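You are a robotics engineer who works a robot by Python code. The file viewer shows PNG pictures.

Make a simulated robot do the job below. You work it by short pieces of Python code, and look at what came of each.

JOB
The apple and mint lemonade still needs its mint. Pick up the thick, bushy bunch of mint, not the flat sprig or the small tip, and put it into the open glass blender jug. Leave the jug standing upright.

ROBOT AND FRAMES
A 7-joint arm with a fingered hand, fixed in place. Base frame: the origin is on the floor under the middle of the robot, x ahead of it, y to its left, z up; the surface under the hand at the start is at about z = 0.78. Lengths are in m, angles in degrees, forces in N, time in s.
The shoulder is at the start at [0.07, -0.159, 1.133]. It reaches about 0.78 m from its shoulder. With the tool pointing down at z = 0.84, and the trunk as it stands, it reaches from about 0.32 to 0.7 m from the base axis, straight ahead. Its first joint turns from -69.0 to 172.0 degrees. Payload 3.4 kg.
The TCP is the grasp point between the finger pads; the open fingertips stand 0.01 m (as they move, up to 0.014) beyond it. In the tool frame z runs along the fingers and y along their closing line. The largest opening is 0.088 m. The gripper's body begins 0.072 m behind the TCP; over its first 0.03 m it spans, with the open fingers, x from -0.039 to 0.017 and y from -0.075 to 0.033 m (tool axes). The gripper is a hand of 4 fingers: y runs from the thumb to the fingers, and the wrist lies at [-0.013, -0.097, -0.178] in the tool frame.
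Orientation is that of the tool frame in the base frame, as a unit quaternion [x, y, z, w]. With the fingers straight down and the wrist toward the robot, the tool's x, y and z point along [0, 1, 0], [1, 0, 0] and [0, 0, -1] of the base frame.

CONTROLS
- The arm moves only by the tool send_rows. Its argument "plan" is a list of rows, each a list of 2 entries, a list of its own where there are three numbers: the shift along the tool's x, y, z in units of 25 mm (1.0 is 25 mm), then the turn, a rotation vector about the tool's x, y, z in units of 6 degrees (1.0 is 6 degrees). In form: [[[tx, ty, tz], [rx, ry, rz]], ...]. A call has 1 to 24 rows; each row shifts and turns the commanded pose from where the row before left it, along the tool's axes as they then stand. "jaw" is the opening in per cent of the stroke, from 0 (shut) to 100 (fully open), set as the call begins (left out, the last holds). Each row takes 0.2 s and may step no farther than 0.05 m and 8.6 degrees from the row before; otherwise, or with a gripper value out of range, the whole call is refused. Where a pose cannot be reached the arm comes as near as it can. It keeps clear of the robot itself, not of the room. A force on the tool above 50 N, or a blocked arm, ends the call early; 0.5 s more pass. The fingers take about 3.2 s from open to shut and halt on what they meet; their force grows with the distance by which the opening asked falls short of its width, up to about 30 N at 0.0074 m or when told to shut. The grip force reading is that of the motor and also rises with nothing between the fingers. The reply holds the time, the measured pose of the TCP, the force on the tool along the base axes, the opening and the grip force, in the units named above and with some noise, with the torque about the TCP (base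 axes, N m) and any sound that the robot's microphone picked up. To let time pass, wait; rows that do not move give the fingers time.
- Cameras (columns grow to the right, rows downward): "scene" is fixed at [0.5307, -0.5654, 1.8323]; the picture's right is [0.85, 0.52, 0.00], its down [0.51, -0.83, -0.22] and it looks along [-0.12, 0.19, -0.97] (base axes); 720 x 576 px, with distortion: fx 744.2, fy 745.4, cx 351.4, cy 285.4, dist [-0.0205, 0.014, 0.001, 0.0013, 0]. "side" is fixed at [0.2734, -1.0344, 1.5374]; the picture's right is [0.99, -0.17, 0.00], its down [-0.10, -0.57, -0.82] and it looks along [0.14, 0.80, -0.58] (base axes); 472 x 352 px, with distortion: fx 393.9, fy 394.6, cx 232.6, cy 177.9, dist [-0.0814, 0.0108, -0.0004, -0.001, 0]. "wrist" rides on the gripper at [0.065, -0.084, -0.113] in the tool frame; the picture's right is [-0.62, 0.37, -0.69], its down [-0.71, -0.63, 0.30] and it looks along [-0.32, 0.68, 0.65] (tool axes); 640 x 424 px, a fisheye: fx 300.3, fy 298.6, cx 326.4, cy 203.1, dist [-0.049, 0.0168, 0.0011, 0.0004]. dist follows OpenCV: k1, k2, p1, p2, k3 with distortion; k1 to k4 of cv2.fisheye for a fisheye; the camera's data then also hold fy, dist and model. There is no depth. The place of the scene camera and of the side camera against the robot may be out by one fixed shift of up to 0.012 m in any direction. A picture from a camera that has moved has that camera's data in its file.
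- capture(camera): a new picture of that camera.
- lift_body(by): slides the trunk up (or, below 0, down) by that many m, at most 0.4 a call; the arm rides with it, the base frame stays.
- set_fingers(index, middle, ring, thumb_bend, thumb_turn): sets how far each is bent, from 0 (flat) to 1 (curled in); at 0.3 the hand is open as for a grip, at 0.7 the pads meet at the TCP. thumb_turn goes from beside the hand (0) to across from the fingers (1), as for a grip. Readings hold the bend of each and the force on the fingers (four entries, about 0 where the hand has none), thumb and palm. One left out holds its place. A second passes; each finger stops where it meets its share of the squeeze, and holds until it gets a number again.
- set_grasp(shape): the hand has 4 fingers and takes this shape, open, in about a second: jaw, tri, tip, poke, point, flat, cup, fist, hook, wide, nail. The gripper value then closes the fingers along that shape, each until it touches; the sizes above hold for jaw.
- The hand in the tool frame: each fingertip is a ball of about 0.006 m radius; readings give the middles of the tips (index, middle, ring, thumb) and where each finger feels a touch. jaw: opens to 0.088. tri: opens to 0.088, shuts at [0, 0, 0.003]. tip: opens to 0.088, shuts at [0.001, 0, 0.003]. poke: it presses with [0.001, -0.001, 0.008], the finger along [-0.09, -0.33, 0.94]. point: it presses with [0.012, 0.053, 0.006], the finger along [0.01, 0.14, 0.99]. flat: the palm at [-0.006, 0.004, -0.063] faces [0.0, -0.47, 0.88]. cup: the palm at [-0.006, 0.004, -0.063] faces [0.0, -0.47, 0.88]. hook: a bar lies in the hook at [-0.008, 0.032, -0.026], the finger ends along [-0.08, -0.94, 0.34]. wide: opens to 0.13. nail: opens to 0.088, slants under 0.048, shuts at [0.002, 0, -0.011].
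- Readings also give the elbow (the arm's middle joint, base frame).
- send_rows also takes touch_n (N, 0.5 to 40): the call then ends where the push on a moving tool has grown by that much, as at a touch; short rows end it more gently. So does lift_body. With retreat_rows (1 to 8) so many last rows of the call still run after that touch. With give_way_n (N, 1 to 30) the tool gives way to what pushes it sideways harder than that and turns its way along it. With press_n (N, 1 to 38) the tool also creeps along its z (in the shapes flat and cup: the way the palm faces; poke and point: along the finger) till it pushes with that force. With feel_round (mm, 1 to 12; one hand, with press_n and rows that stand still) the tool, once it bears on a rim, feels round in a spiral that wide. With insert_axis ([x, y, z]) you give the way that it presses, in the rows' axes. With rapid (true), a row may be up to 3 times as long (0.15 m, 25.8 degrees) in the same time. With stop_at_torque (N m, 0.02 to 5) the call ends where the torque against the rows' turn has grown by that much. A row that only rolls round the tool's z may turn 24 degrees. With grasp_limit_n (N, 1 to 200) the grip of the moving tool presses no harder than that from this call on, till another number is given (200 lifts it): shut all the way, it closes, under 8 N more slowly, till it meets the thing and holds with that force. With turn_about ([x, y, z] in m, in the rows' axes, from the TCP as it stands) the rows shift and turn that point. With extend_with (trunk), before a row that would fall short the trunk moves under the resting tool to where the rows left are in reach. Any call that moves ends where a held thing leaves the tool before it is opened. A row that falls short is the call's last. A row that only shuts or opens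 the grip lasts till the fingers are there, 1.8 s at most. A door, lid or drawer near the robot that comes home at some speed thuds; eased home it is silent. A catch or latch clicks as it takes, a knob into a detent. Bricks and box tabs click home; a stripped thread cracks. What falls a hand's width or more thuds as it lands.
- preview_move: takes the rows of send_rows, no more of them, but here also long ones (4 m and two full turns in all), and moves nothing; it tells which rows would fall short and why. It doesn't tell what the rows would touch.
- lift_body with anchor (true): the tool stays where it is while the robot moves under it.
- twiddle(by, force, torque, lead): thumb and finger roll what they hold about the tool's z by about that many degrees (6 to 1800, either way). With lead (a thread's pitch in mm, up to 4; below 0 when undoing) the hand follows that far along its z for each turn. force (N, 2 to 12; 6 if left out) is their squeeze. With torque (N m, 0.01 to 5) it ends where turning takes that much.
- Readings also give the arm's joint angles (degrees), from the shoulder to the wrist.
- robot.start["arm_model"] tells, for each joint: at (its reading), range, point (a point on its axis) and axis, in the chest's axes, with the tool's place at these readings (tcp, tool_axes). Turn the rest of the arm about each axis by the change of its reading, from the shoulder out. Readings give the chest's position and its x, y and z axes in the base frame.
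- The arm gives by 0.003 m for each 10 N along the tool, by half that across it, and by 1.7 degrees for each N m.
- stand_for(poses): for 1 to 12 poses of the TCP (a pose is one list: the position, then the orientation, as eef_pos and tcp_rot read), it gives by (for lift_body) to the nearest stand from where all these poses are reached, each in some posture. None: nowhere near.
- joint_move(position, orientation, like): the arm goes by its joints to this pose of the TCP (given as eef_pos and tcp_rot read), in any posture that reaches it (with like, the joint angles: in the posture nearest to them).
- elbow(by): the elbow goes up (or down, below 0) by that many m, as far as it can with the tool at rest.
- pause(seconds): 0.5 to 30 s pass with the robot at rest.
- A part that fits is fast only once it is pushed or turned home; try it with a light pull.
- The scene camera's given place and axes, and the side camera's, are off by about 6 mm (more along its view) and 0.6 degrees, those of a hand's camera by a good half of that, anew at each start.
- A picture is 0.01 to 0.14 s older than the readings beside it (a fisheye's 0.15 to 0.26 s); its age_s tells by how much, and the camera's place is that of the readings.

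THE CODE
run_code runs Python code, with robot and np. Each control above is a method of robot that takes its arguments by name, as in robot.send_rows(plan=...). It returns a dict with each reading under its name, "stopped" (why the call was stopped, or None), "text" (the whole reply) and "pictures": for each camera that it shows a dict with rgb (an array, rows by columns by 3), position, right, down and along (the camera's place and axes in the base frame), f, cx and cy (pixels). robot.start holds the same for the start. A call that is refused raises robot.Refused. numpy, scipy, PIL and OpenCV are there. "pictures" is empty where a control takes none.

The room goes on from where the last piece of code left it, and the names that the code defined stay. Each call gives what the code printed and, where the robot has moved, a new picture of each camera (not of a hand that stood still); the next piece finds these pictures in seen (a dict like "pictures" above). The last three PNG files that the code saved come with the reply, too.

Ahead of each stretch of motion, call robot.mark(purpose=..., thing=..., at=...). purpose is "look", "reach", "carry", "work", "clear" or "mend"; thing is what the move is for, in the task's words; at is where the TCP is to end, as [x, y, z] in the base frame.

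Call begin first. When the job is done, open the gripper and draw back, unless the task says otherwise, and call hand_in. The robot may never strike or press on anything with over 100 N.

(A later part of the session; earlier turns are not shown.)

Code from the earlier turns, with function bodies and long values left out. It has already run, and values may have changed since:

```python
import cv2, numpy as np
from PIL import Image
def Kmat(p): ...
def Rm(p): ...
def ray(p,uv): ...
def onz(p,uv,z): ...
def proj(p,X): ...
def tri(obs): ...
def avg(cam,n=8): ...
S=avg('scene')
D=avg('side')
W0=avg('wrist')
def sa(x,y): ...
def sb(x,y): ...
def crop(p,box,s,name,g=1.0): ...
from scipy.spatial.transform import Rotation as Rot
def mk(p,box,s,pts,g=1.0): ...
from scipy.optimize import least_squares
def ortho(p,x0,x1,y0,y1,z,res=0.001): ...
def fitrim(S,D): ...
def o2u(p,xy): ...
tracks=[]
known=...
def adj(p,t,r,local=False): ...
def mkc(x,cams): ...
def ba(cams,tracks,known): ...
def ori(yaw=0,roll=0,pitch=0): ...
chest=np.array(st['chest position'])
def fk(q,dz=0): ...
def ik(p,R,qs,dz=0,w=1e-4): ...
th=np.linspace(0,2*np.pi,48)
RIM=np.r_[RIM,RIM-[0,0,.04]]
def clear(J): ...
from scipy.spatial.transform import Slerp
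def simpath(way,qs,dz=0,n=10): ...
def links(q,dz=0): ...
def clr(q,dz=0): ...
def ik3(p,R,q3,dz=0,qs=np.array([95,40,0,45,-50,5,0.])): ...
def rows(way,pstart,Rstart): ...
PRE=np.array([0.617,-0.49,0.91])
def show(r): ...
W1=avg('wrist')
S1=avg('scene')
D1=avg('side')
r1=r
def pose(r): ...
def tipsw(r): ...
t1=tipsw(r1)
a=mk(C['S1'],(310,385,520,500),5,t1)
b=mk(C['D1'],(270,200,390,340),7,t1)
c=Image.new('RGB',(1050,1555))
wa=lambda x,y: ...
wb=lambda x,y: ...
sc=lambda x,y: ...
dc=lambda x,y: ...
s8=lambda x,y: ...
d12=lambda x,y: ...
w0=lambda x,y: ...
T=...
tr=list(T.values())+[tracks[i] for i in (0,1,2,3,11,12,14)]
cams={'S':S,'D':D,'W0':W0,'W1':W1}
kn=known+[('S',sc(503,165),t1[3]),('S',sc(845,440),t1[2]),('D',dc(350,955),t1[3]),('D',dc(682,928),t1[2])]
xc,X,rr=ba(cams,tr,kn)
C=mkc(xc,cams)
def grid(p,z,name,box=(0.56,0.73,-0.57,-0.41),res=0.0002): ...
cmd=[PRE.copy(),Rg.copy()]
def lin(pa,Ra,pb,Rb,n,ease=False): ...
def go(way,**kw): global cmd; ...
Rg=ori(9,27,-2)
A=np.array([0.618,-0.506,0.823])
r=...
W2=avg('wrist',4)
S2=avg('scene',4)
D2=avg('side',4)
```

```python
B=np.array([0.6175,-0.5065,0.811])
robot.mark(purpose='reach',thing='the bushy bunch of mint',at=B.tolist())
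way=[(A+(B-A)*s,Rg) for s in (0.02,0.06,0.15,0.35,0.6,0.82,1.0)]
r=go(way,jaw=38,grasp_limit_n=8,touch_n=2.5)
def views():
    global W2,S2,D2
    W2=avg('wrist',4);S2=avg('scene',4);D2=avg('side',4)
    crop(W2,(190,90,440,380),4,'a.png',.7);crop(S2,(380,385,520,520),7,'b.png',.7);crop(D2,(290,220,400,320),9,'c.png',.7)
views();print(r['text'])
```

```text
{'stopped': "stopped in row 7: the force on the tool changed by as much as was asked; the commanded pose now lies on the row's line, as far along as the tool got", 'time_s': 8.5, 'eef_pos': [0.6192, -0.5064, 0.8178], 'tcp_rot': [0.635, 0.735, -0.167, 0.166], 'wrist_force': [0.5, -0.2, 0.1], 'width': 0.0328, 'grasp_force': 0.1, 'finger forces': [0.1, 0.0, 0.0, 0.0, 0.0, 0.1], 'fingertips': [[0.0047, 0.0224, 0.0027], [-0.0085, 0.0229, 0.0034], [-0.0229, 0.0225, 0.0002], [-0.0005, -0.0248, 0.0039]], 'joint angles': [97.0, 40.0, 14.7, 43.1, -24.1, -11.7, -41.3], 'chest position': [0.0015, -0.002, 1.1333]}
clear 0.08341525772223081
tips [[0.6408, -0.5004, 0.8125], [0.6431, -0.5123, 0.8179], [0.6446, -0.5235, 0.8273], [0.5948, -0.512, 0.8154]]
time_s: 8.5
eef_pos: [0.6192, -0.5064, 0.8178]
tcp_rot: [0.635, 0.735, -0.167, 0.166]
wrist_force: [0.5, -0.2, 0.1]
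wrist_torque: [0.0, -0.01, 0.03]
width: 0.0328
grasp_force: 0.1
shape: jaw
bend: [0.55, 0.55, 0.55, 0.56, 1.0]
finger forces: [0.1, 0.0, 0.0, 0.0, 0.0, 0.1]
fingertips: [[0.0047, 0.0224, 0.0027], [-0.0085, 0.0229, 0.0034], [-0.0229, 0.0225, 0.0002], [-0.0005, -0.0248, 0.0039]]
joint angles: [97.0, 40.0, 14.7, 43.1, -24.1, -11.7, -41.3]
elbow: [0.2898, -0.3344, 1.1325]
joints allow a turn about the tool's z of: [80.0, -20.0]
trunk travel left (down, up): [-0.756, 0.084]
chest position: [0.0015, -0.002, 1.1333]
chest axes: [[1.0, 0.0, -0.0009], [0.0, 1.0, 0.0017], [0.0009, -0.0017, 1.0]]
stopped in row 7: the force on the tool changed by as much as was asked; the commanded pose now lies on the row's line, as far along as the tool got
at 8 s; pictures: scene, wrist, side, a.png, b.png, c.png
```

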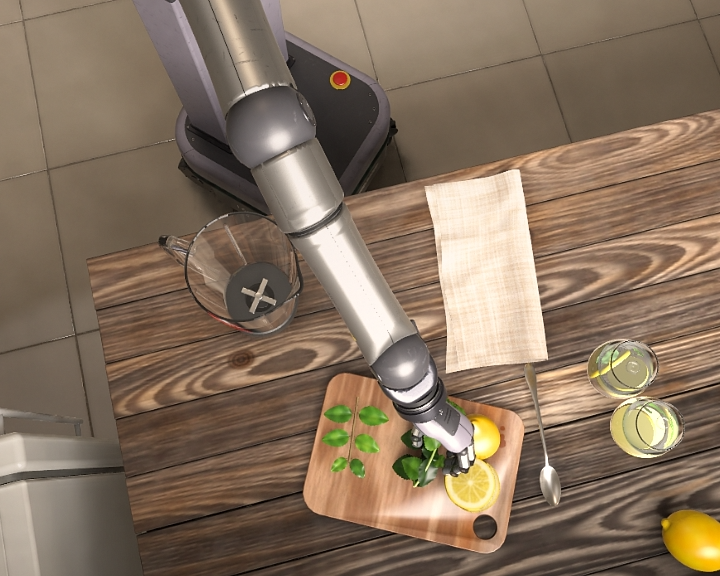

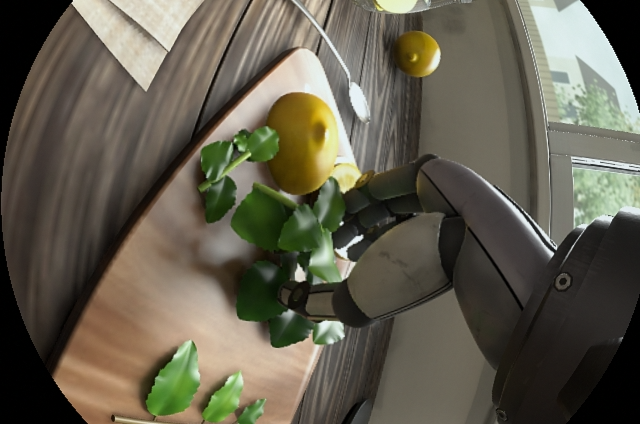

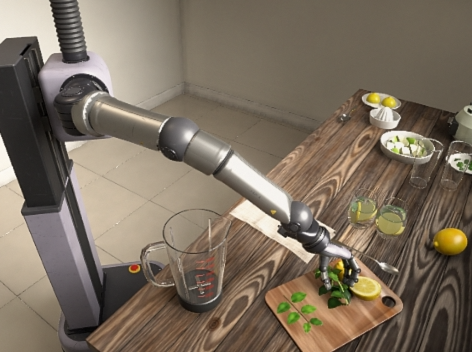

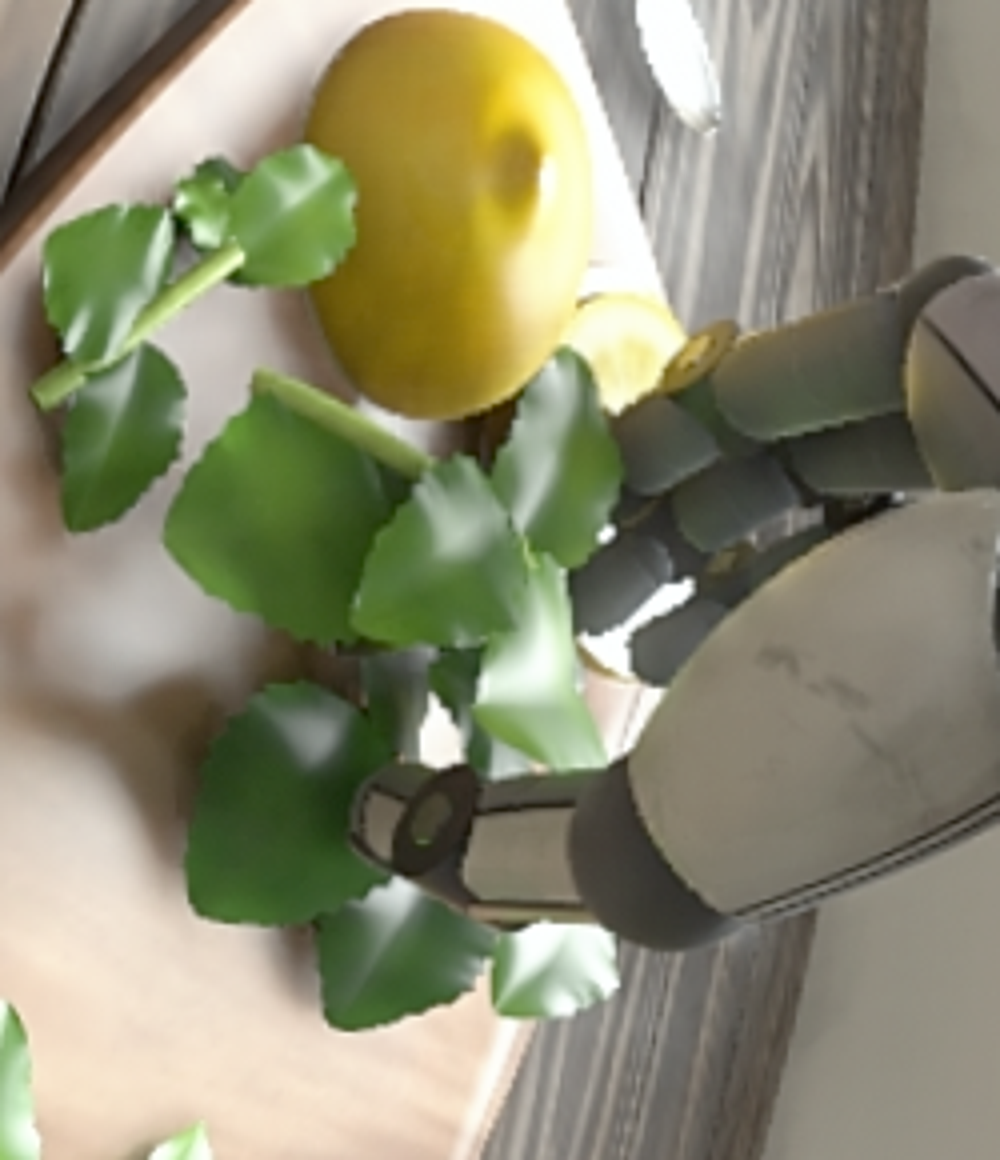

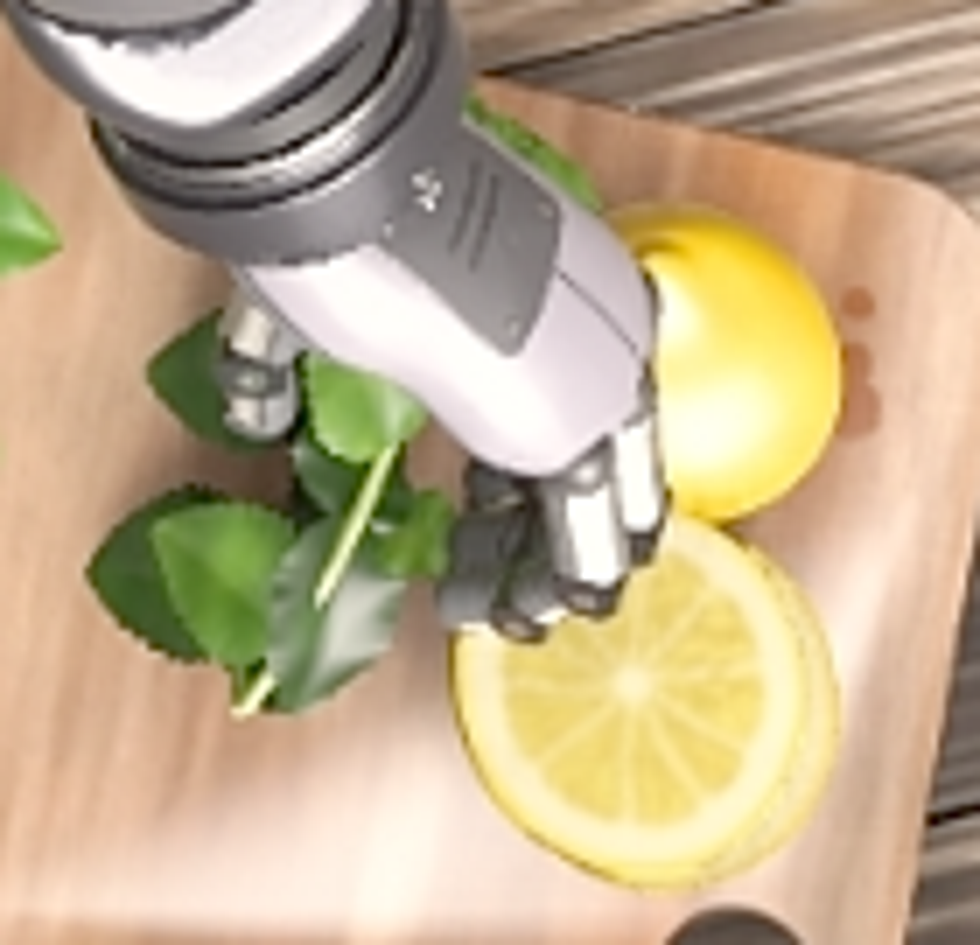

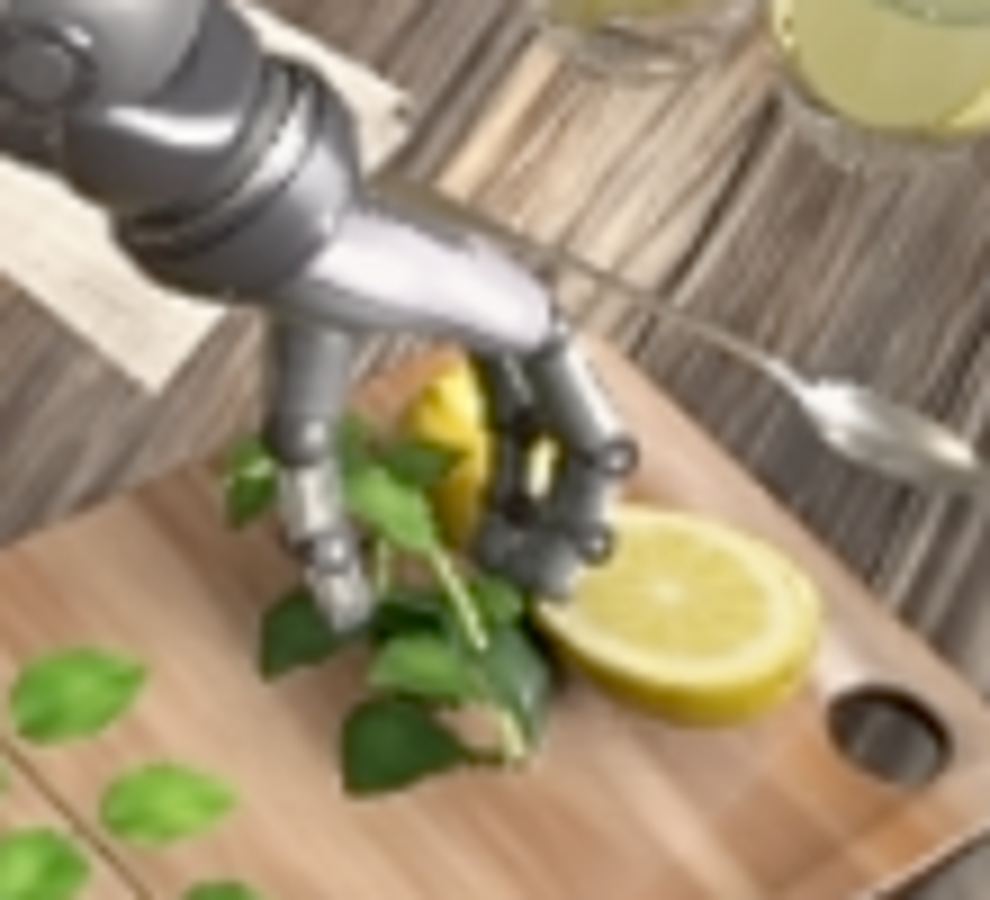

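```python
B=np.array([0.6172,-0.5068,0.817])
robot.mark(purpose='reach',thing='the bushy bunch of mint',at=B.tolist())
r=go(lin(*cmd,B,cmd[1],3)+[(B,cmd[1])]*6,jaw=0,grasp_limit_n=8)
views();print(r['text'])
```

```text
{'stopped': None, 'time_s': 11.4, 'eef_pos': [0.6153, -0.5076, 0.8187], 'tcp_rot': [0.636, 0.735, -0.166, 0.168], 'wrist_force': [0.5, 0.2, 3.6], 'width': 0.0191, 'grasp_force': 8.6, 'finger forces': [3.0, 5.3, 0.1, 0.0, 8.3, 0.0], 'fingertips': [[0.0049, 0.0072, 0.0022], [-0.0098, 0.0217, 0.0038], [-0.0228, 0.0087, 0.0012], [-0.0004, -0.0166, 0.0023]], 'joint angles': [98.2, 40.4, 13.7, 44.9, -24.4, -10.7, -41.0], 'chest position': [0.0011, -0.0015, 1.1333]}
clear 0.08266928243078045
tips [[0.6218, -0.5033, 0.8143], [0.6382, -0.515, 0.8192], [0.627, -0.527, 0.8278], [0.599, -0.5113, 0.8173]]
time_s: 11.4
eef_pos: [0.6153, -0.5076, 0.8187]
tcp_rot: [0.636, 0.735, -0.166, 0.168]
wrist_force: [0.5, 0.2, 3.6]
mean force: [0.81, -0.33, 3.37]
wrist_torque: [0.0, -0.03, 0.0]
width: 0.0191
grasp_force: 8.6
shape: jaw
bend: [0.7, 0.56, 0.68, 0.6, 1.0]
finger forces: [3.0, 5.3, 0.1, 0.0, 8.3, 0.0]
fingertips: [[0.0049, 0.0072, 0.0022], [-0.0098, 0.0217, 0.0038], [-0.0228, 0.0087, 0.0012], [-0.0004, -0.0166, 0.0023]]
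touch: [[0.0106, 0.0169, -0.0178], [-0.0073, 0.0199, 0.01], -, [0.0003, -0.0138, 0.0044]]
joint angles: [98.2, 40.4, 13.7, 44.9, -24.4, -10.7, -41.0]
elbow: [0.2884, -0.3355, 1.1394]
joints allow a turn about the tool's z of: [80.0, -20.0]
trunk travel left (down, up): [-0.756, 0.084]
chest position: [0.0011, -0.0015, 1.1333]
chest axes: [[1.0, 0.0, -0.0005], [0.0, 1.0, 0.0013], [0.0005, -0.0013, 1.0]]
at 11 s; pictures: scene, wrist, side, a.png, b.png, c.png
```

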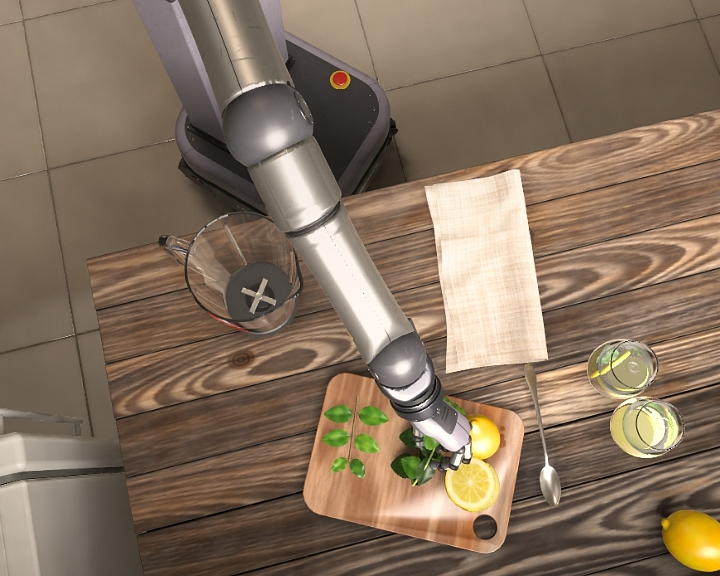

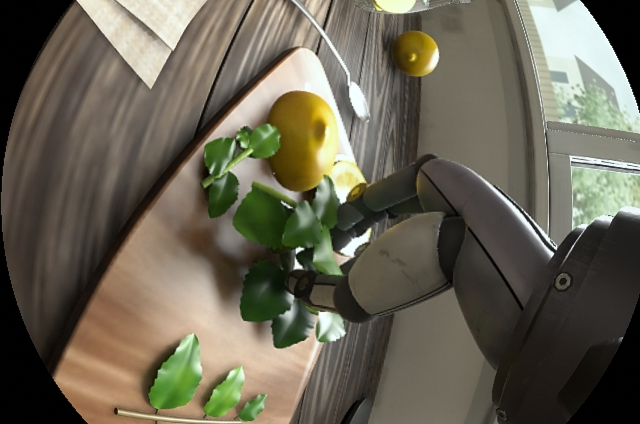

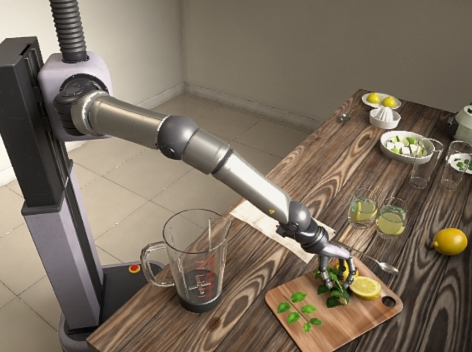

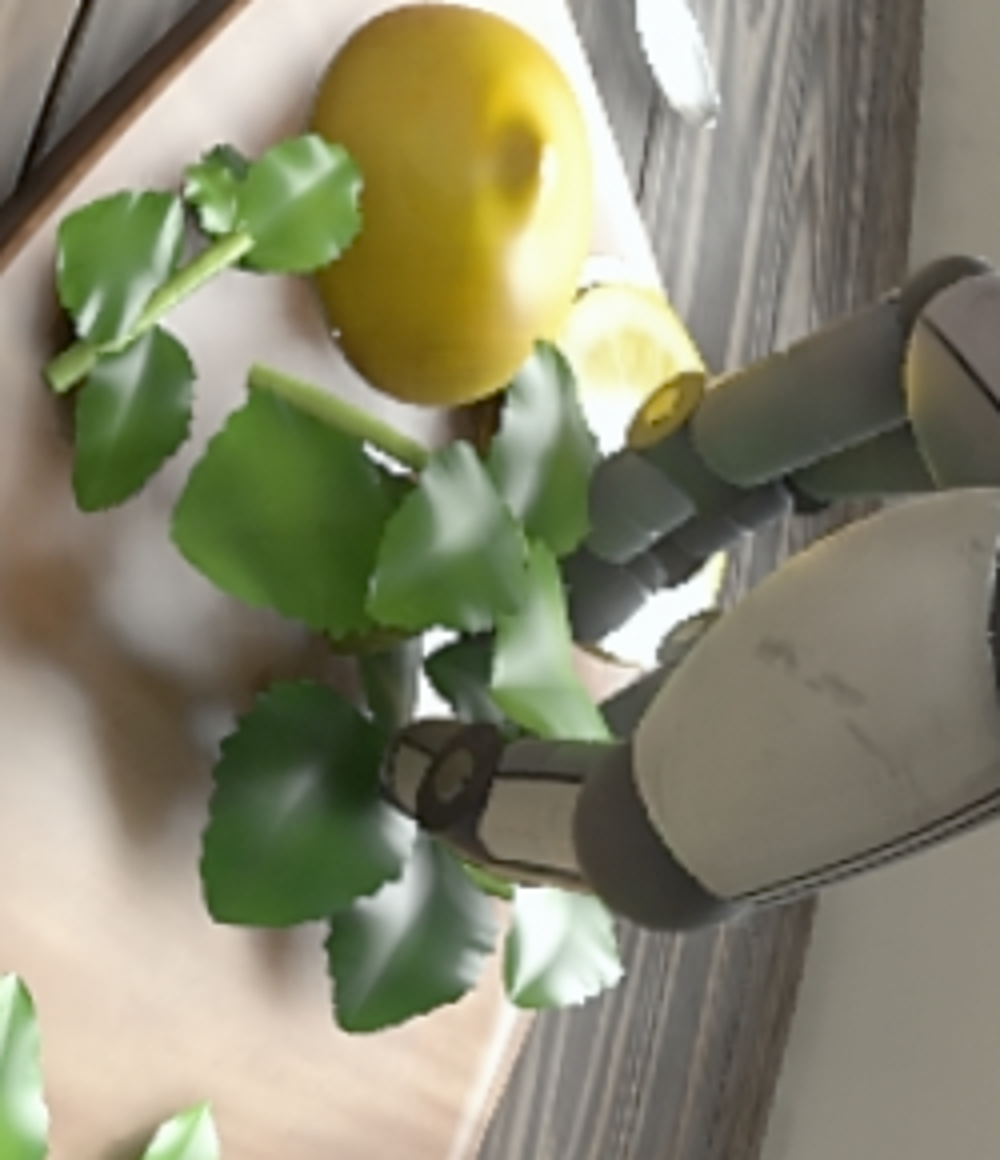

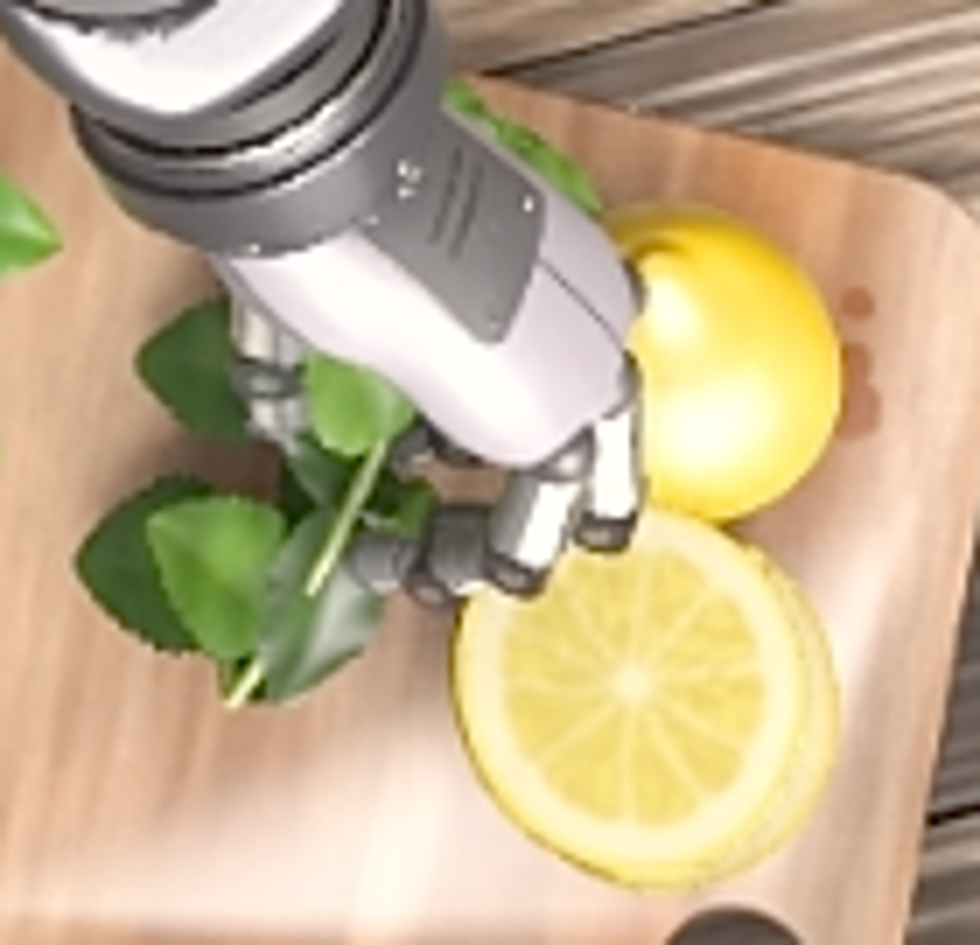

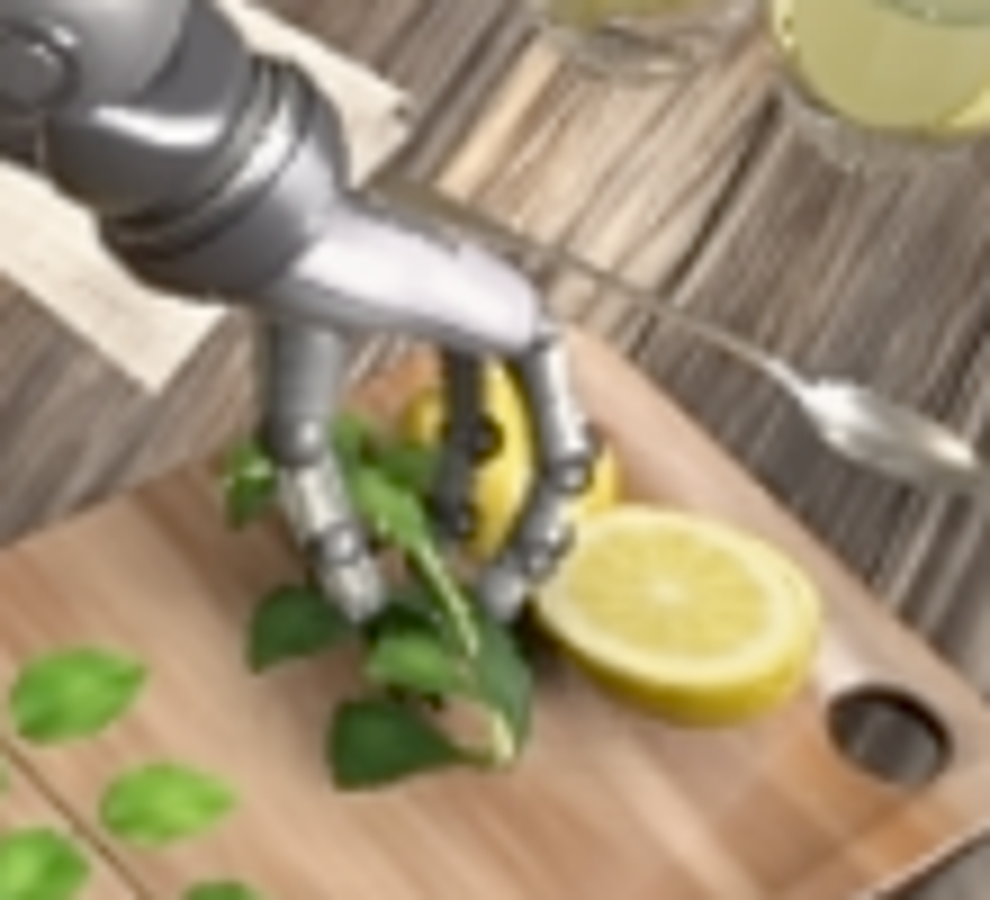

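```python
L=B+[-0.004,0.0,0.06]
robot.mark(purpose='carry',thing='the bushy bunch of mint',at=L.tolist())
r=go([(B+(L-B)*s,cmd[1]) for s in (0.03,0.07,0.13,0.22,0.35,0.53,0.76,1.0)])
views();print(r['text'])
```

```text
{'stopped': None, 'time_s': 13.6, 'eef_pos': [0.6128, -0.5068, 0.878], 'tcp_rot': [0.635, 0.736, -0.166, 0.166], 'wrist_force': [0.8, 0.9, -0.2], 'width': 0.0115, 'grasp_force': 3.7, 'finger forces': [3.5, 0.1, 0.3, 0.0, 3.8, 0.0], 'fingertips': [[0.0053, 0.0059, 0.004], [-0.0088, 0.013, 0.0028], [-0.0224, 0.0047, 0.0011], [0.0013, -0.0117, 0.0019]], 'joint angles': [112.8, 40.0, 3.9, 55.0, -25.8, -12.2, -37.7], 'chest position': [0.0015, -0.002, 1.1333]}
clear 0.12204507317273726
tips [[0.618, -0.5031, 0.8718], [0.627, -0.514, 0.8791], [0.6206, -0.5264, 0.8871], [0.6011, -0.5081, 0.8761]]
time_s: 13.6
eef_pos: [0.6128, -0.5068, 0.878]
tcp_rot: [0.635, 0.736, -0.166, 0.166]
wrist_force: [0.8, 0.9, -0.2]
wrist_torque: [0.01, -0.01, -0.01]
width: 0.0115
grasp_force: 3.7
shape: jaw
bend: [0.69, 0.64, 0.7, 0.64, 1.0]
finger forces: [3.5, 0.1, 0.3, 0.0, 3.8, 0.0]
fingertips: [[0.0053, 0.0059, 0.004], [-0.0088, 0.013, 0.0028], [-0.0224, 0.0047, 0.0011], [0.0013, -0.0117, 0.0019]]
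touch: [[0.0052, 0.0083, -0.0075], -, -, [-0.0018, -0.0082, 0.0042]]
joint angles: [112.8, 40.0, 3.9, 55.0, -25.8, -12.2, -37.7]
elbow: [0.2807, -0.3393, 1.1898]
joints allow a turn about the tool's z of: [100.0, -30.0]
trunk travel left (down, up): [-0.756, 0.084]
chest position: [0.0015, -0.002, 1.1333]
chest axes: [[1.0, 0.0, -0.0009], [0.0, 1.0, 0.0018], [0.0009, -0.0018, 1.0]]
at 14 s; pictures: scene, wrist, side, a.png, b.png, c.png
```

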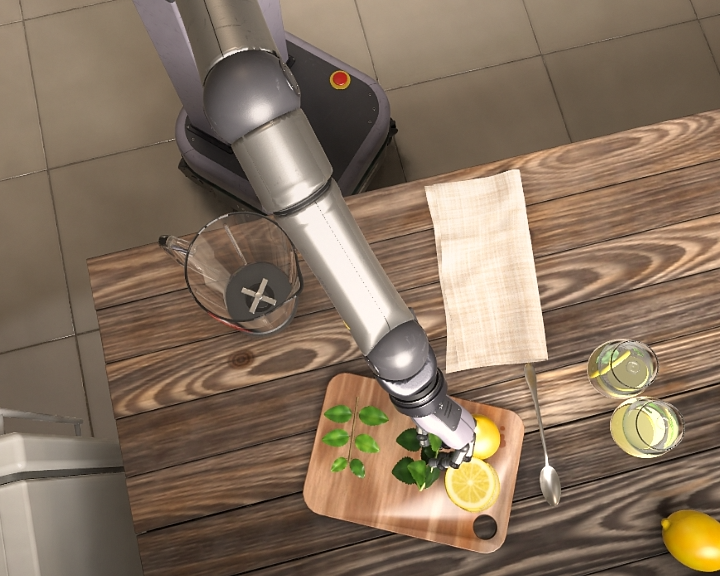

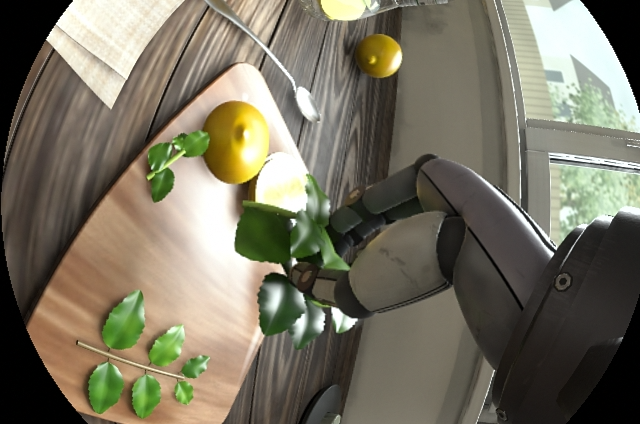

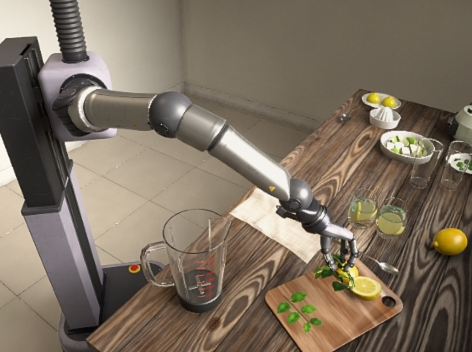

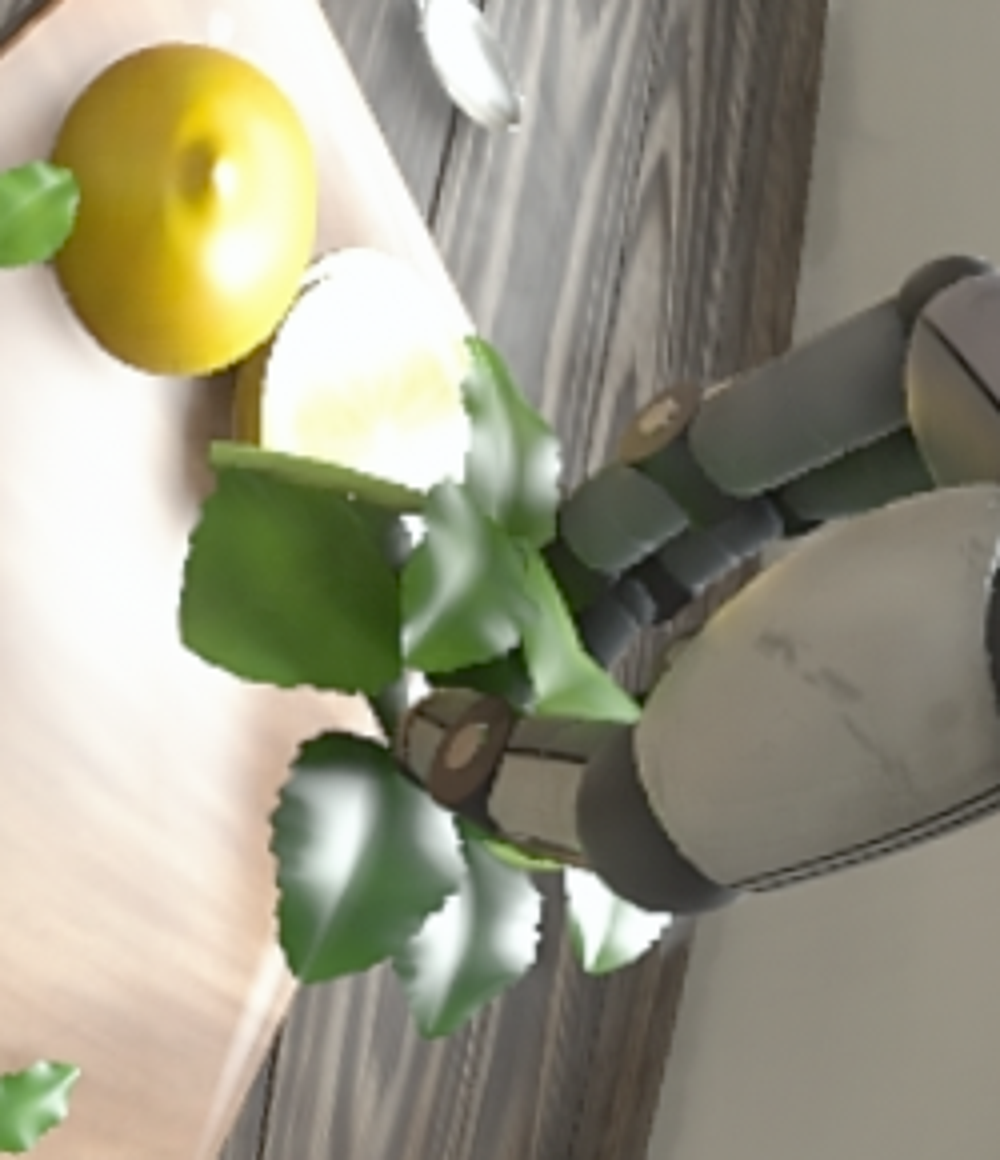

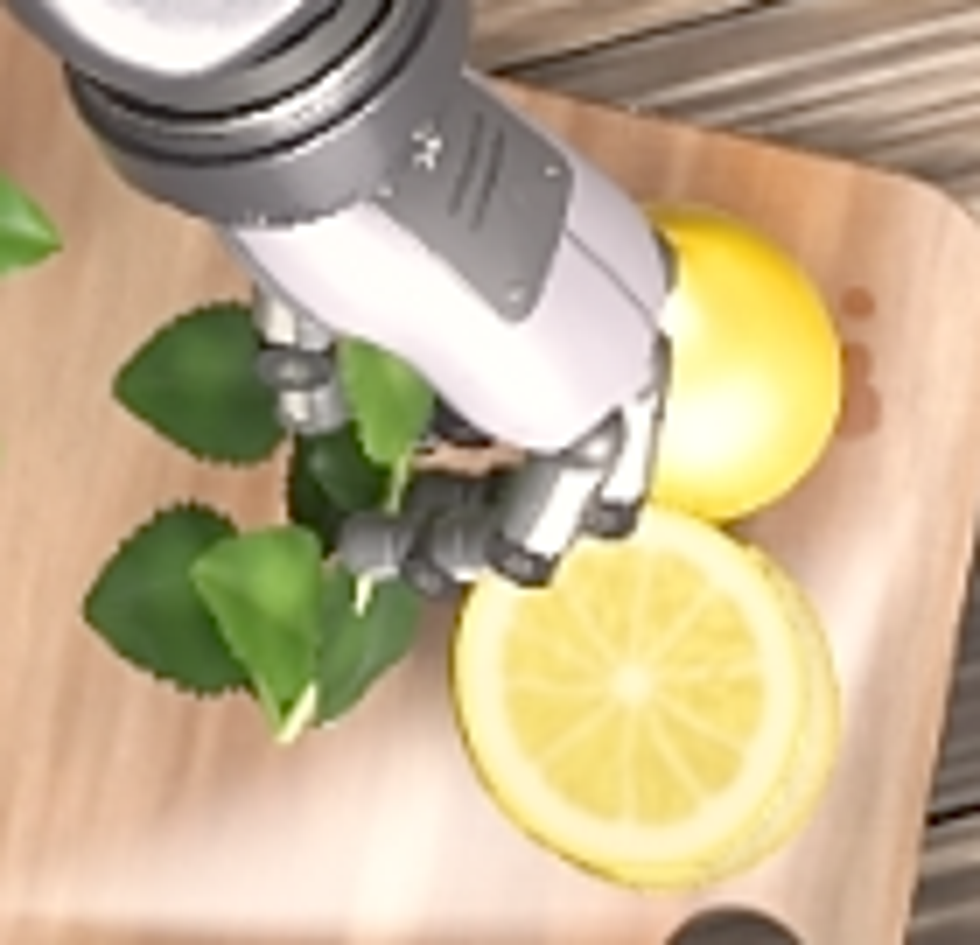

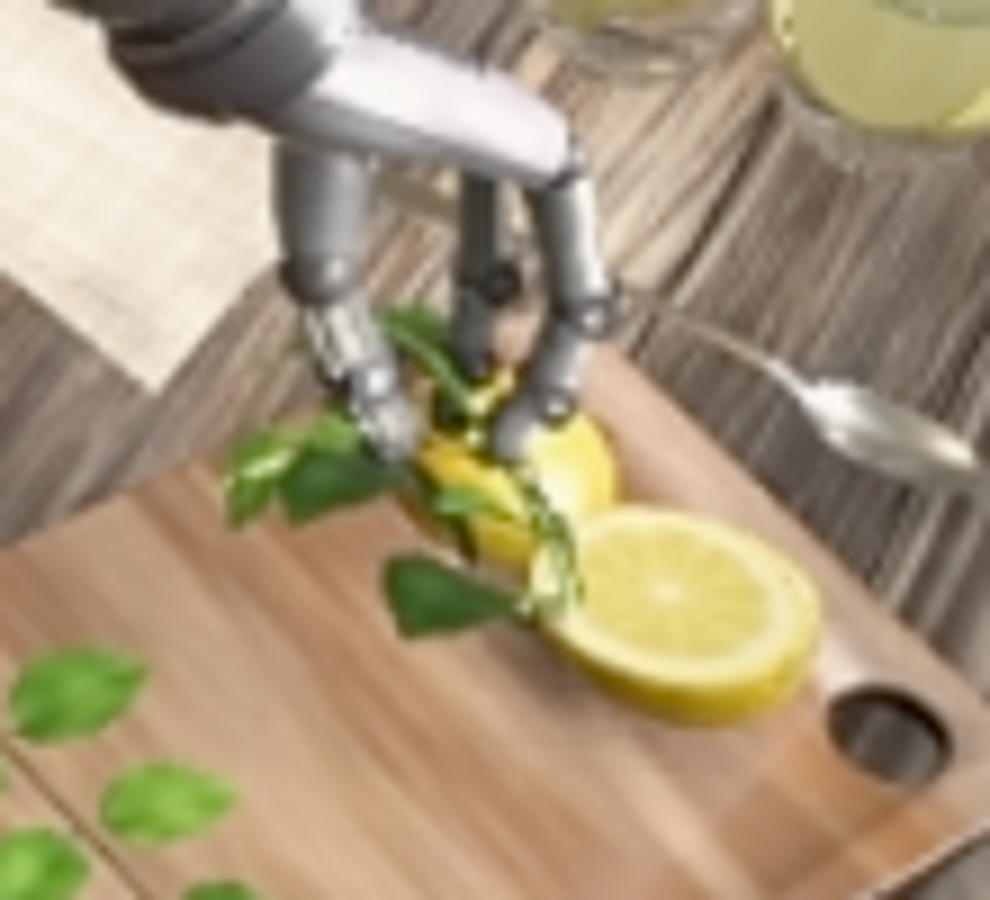

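```python
M={k:tri([(C[c],u) for c,u in t.items()])[0] for k,t in T.items()}
names=['leafR tip','stem free end','stem +y end','dark1 tip','dark2 tip','leaf3 tip','top leaf tip','top2 leaf tip','base','smallleaf']
BP=np.array([M[k] for k in names]+[[0.593,-0.472,0.799],[0.65,-0.53,0.805],[0.64,-0.55,0.80],[0.63,-0.478,0.792],[0.615,-0.556,0.792],[0.592,-0.492,0.793],[0.63,-0.52,0.791]])
w4=lambda x,y:(190+x/4-.5,90+y/4-.5); s7=lambda x,y:(380+x/7-.5,385+y/7-.5); d9=lambda x,y:(290+x/9-.5,220+y/9-.5)
C2=mkc(xc,{'S':S2,'D':D2,'W':W2})
obs=[('W','leafR tip',w4(470,338)),('W','stem +y end',w4(213,456)),('W','dark1 tip',w4(303,983)),('W','dark2 tip',w4(430,1038)),('W','leaf3 tip',w4(595,973)),('W','top leaf tip',w4(530,715)),('W','top2 leaf tip',w4(408,668)),
('S','dark1 tip',s7(111,386)),('S','dark2 tip',s7(82,610)),('S','leaf3 tip',s7(190,570)),('S','base',s7(285,741)),('S','stem free end',s7(360,612)),('D','dark1 tip',d9(290,522)),('D','dark2 tip',d9(403,636))]
c0=BP.mean(0)
def f(x): return np.concatenate([proj(C2[c],Rot.from_rotvec(x[3:]).apply(M[k]-c0)+c0+x[:3])[0]-u for c,k,u in obs])
s=least_squares(f,[0,0,.06,0,0,0]);print(s.x[:3].round(4),np.degrees(s.x[3:]).round(1),np.abs(s.fun).max())
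pn,Rn=pose(r);BW=Rot.from_rotvec(s.x[3:]).apply(BP-c0)+c0+s.x[:3];BT=(BW-pn)@Rn;print(BT.round(3))
from scipy.optimize import minimize
JUG=np.array([0.305,-0.4495,0.986])
for a in [(0,0,0),(0,-10,0),(0,-20,0),(-20,0,0),(-20,-10,0),(-30,-15,0),(0,-10,10),(-20,-10,10),(20,-10,0)]:
    R=ori(*a);Q=BT@R.T;m=minimize(lambda c:np.linalg.norm(Q[:,:2]-c,axis=1).max(),[0,0.001],method='Nelder-Mead',options={'initial_simplex':[[0,0],[.01,0],[0,.01]]})
    tgt=np.r_[JUG[:2]-m.x,1.07]
    o=simpath([(pn,Rn),(np.array([0.5,-0.48,1.07]),Slerp([0,1],Rot.from_matrix([Rn,R]))(0.5).as_matrix()),(tgt,R),(tgt-[0,0,.11],R)],np.array(r['joint angles']),n=5)
    print(a,'ctr',m.x.round(3),'rad',round(m.fun,3),'z',Q[:,2].min().round(3),Q[:,2].max().round(3),o[9][0].round(0),o[-1][0].round(0),max(x[1] for x in o).round(4),fk(o[-1][0])[2][3].round(2))
```

```text
[-0.0172 -0.0062  0.0629] [-6.4 18.3  4.9] 3.815292212640202
[[ 0.035  0.024 -0.01 ]
 [-0.027  0.006  0.011]
 [ 0.05  -0.017 -0.007]
 [-0.003 -0.048  0.017]
 [-0.038 -0.036  0.033]
 [-0.036 -0.027  0.005]
 [ 0.012 -0.024 -0.025]
 [ 0.026 -0.029 -0.027]
 [-0.044  0.003  0.032]
 [-0.004  0.013  0.01 ]
 [ 0.034 -0.037 -0.003]
 [-0.018  0.017  0.029]
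 [-0.036  0.005  0.038]
 [ 0.033 -0.004  0.016]
 [-0.04  -0.022  0.041]
 [ 0.017 -0.041  0.01 ]
 [-0.005 -0.006  0.032]]
(0, 0, 0) ctr [-0.01   0.002] rad 0.048 z -0.041 0.027 [ 170.    9.  -66.  114.   54.  -50. -100.] [ 170.   26.  -61.  119.   65.  -33. -121.] 0.0002 [ 0.13 -0.31  1.37]
(0, -10, 0) ctr [-0.01   0.004] rad 0.045 z -0.047 0.031 [170.  16. -66. 107.  50. -58. -92.] [ 169.   31.  -62.  112.   55.  -43. -107.] 0.0002 [ 0.13 -0.32  1.35]
(0, -20, 0) ctr [-0.009  0.005] rad 0.041 z -0.052 0.034 [170.  22. -67. 101.  47. -67. -86.] [167.  36. -63. 104.  50. -53. -99.] 0.0002 [ 0.13 -0.34  1.34]
(-20, 0, 0) ctr [-0.009  0.006] rad 0.048 z -0.041 0.027 [170.   3. -65. 121.  59. -38. -87.] [ 170.   22.  -59.  126.   87.  -21. -123.] 0.0003 [ 0.13 -0.29  1.38]
(-20, -10, 0) ctr [-0.008  0.007] rad 0.045 z -0.047 0.031 [170.   9. -68. 116.  58. -47. -83.] [ 170.   26.  -63.  120.   73.  -31. -107.] 0.0002 [ 0.12 -0.31  1.37]
(-30, -15, 0) ctr [-0.006  0.009] rad 0.043 z -0.05 0.033 [170.   8. -69. 118.  62. -45. -77.] [ 170.   26.  -64.  122.   80.  -31. -104.] 0.0002 [ 0.12 -0.31  1.37]
(0, -10, 10) ctr [-0.005  0.005] rad 0.045 z -0.05 0.026 [ 170.   15.  -72.  113.   63.  -62. -106.] [ 168.   32.  -68.  115.   71.  -50. -125.] 0.0003 [ 0.13 -0.33  1.35]
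(-20, -10, 10) ctr [-0.003  0.006] rad 0.045 z -0.05 0.026 [ 170.    7.  -72.  123.   76.  -49. -102.] [ 168.   26.  -68.  126.   95.  -41. -131.] 0.0004 [ 0.13 -0.31  1.37]
(20, -10, 0) ctr [-0.011  0.   ] rad 0.044 z -0.047 0.031 [ 170.   22.  -63.   99.   40.  -69. -100.] [ 166.   35.  -59.  103.   42.  -54. -111.] 0.0002 [ 0.14 -0.34  1.34]
at 14 s; pictures: none, as the robot has not moved
```

```python
Rd=ori(0,-12,0);OV=np.array([0.312,-0.453,1.06])
ctrl=np.array([cmd[0],[0.59,-0.50,1.04],[0.45,-0.47,1.11],OV])
ss=np.linspace(0,1,16)[1:];ss=0.4*ss+0.6*(3*ss**2-2*ss**3);sl=Slerp([0,1],Rot.from_matrix([cmd[1],Rd]))
way=[(np.array([(1-s)**3,3*s*(1-s)**2,3*s*s*(1-s),s**3])@ctrl,sl(min(s,1)).as_matrix()) for s in ss]
for (p,R),rw in zip(way,rows(way,*cmd)):
    Q=np.r_[BT,[[0.065,-0.084,-0.113],[0,-0.075,-0.072]]]@R.T+p
    print(p.round(3),round(np.linalg.norm(rw[0])*.025,3),np.linalg.norm(Q[:,None]-RIM[None],axis=2).min().round(3))
print(robot.preview_move(plan=rows(way+[(OV-[0,0,.06],Rd),(OV-[0,0,.115],Rd)],*cmd))['text'])
```

```text
[ 0.61  -0.506  0.893] 0.017 0.135
[ 0.605 -0.505  0.915] 0.023 0.129
[ 0.597 -0.503  0.941] 0.027 0.126
[ 0.584 -0.5    0.968] 0.03 0.128
[ 0.567 -0.496  0.994] 0.032 0.136
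[ 0.545 -0.491  1.019] 0.033 0.126
[ 0.52  -0.486  1.04 ] 0.033 0.108
[ 0.491 -0.481  1.056] 0.033 0.091
[ 0.46  -0.475  1.067] 0.033 0.076
[ 0.429 -0.47   1.074] 0.032 0.066
[ 0.399 -0.465  1.076] 0.031 0.05
[ 0.371 -0.461  1.074] 0.029 0.04
[ 0.346 -0.457  1.07 ] 0.025 0.038
[ 0.326 -0.455  1.065] 0.021 0.039
[ 0.312 -0.453  1.06 ] 0.015 0.035
every row is in reach
fingertips at the last pose, as now bent (base frame): [[0.316, -0.449, 0.942], [0.323, -0.462, 0.94], [0.315, -0.477, 0.939], [0.298, -0.453, 0.943]]
at 14 s; pictures: scene, wrist, side
```

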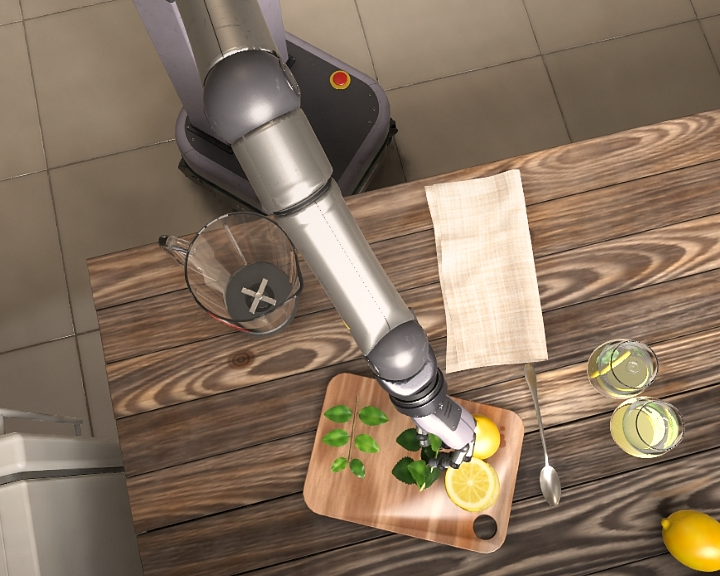

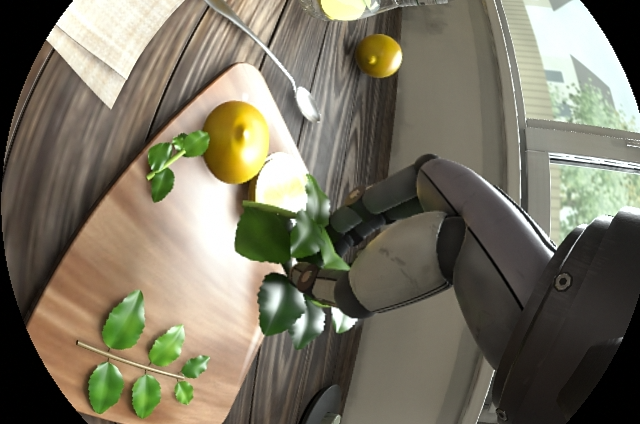

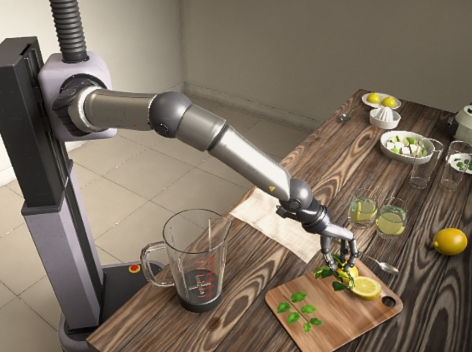

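```python
robot.mark(purpose='carry',thing='the bushy bunch of mint',at=OV.tolist())
r=go(way);print(r['text'])
def jviews():
    global C3
    C3=mkc(xc,{'S':avg('scene',3),'D':avg('side',3),'W':avg('wrist',3)})
    rim=JUG+0.0656*np.c_[np.cos(th),np.sin(th),0*th][::2]
    mk(C3['W'],(100,60,500,424),3,rim,.8).save('a.png');mk(C3['S'],(130,160,340,350),5,np.r_[rim,tipsw(r)],.8).save('b.png');mk(C3['D'],(120,130,260,325),6,np.r_[rim,tipsw(r)],.8).save('c.png')
jviews()
```

```text
{'stopped': None, 'time_s': 17.9, 'eef_pos': [0.3087, -0.4548, 1.0581], 'tcp_rot': [0.701, 0.705, 0.075, -0.074], 'wrist_force': [-0.5, 0.1, -0.1], 'width': 0.0097, 'grasp_force': 6.2, 'finger forces': [4.7, 0.3, 0.7, 0.0, 5.2, 0.1], 'fingertips': [[0.0055, 0.0045, 0.0032], [-0.0088, 0.013, 0.0028], [-0.0229, 0.0036, -0.0003], [0.0013, -0.0117, 0.0019]], 'joint angles': [168.0, 16.6, -68.0, 107.6, 52.0, -61.0, -95.0], 'chest position': [-0.0008, -0.0015, 1.1329]}
clear 0.19992743235181473
tips [[0.3132, -0.4487, 1.0561], [0.3218, -0.4627, 1.0535], [0.3124, -0.4772, 1.0536], [0.297, -0.4532, 1.0565]]
time_s: 17.9
eef_pos: [0.3087, -0.4548, 1.0581]
tcp_rot: [0.701, 0.705, 0.075, -0.074]
wrist_force: [-0.5, 0.1, -0.1]
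wrist_torque: [0.01, 0.01, 0.0]
width: 0.0097
grasp_force: 6.2
shape: jaw
bend: [0.71, 0.64, 0.71, 0.64, 1.0]
finger forces: [4.7, 0.3, 0.7, 0.0, 5.2, 0.1]
fingertips: [[0.0055, 0.0045, 0.0032], [-0.0088, 0.013, 0.0028], [-0.0229, 0.0036, -0.0003], [0.0013, -0.0117, 0.0019]]
touch: [[0.0056, 0.0084, -0.0077], -, [-0.0256, 0.0018, 0.0055], [-0.0026, -0.0079, 0.0045]]
joint angles: [168.0, 16.6, -68.0, 107.6, 52.0, -61.0, -95.0]
elbow: [0.1337, -0.2651, 1.3858]
joints allow a turn about the tool's z of: [230.0, -130.0]
trunk travel left (down, up): [-0.756, 0.084]
chest position: [-0.0008, -0.0015, 1.1329]
chest axes: [[1.0, 0.0, 0.0], [0.0, 1.0, 0.0017], [0.0, -0.0017, 1.0]]
at 18 s; pictures: scene, wrist, side, a.png, b.png, c.png
```

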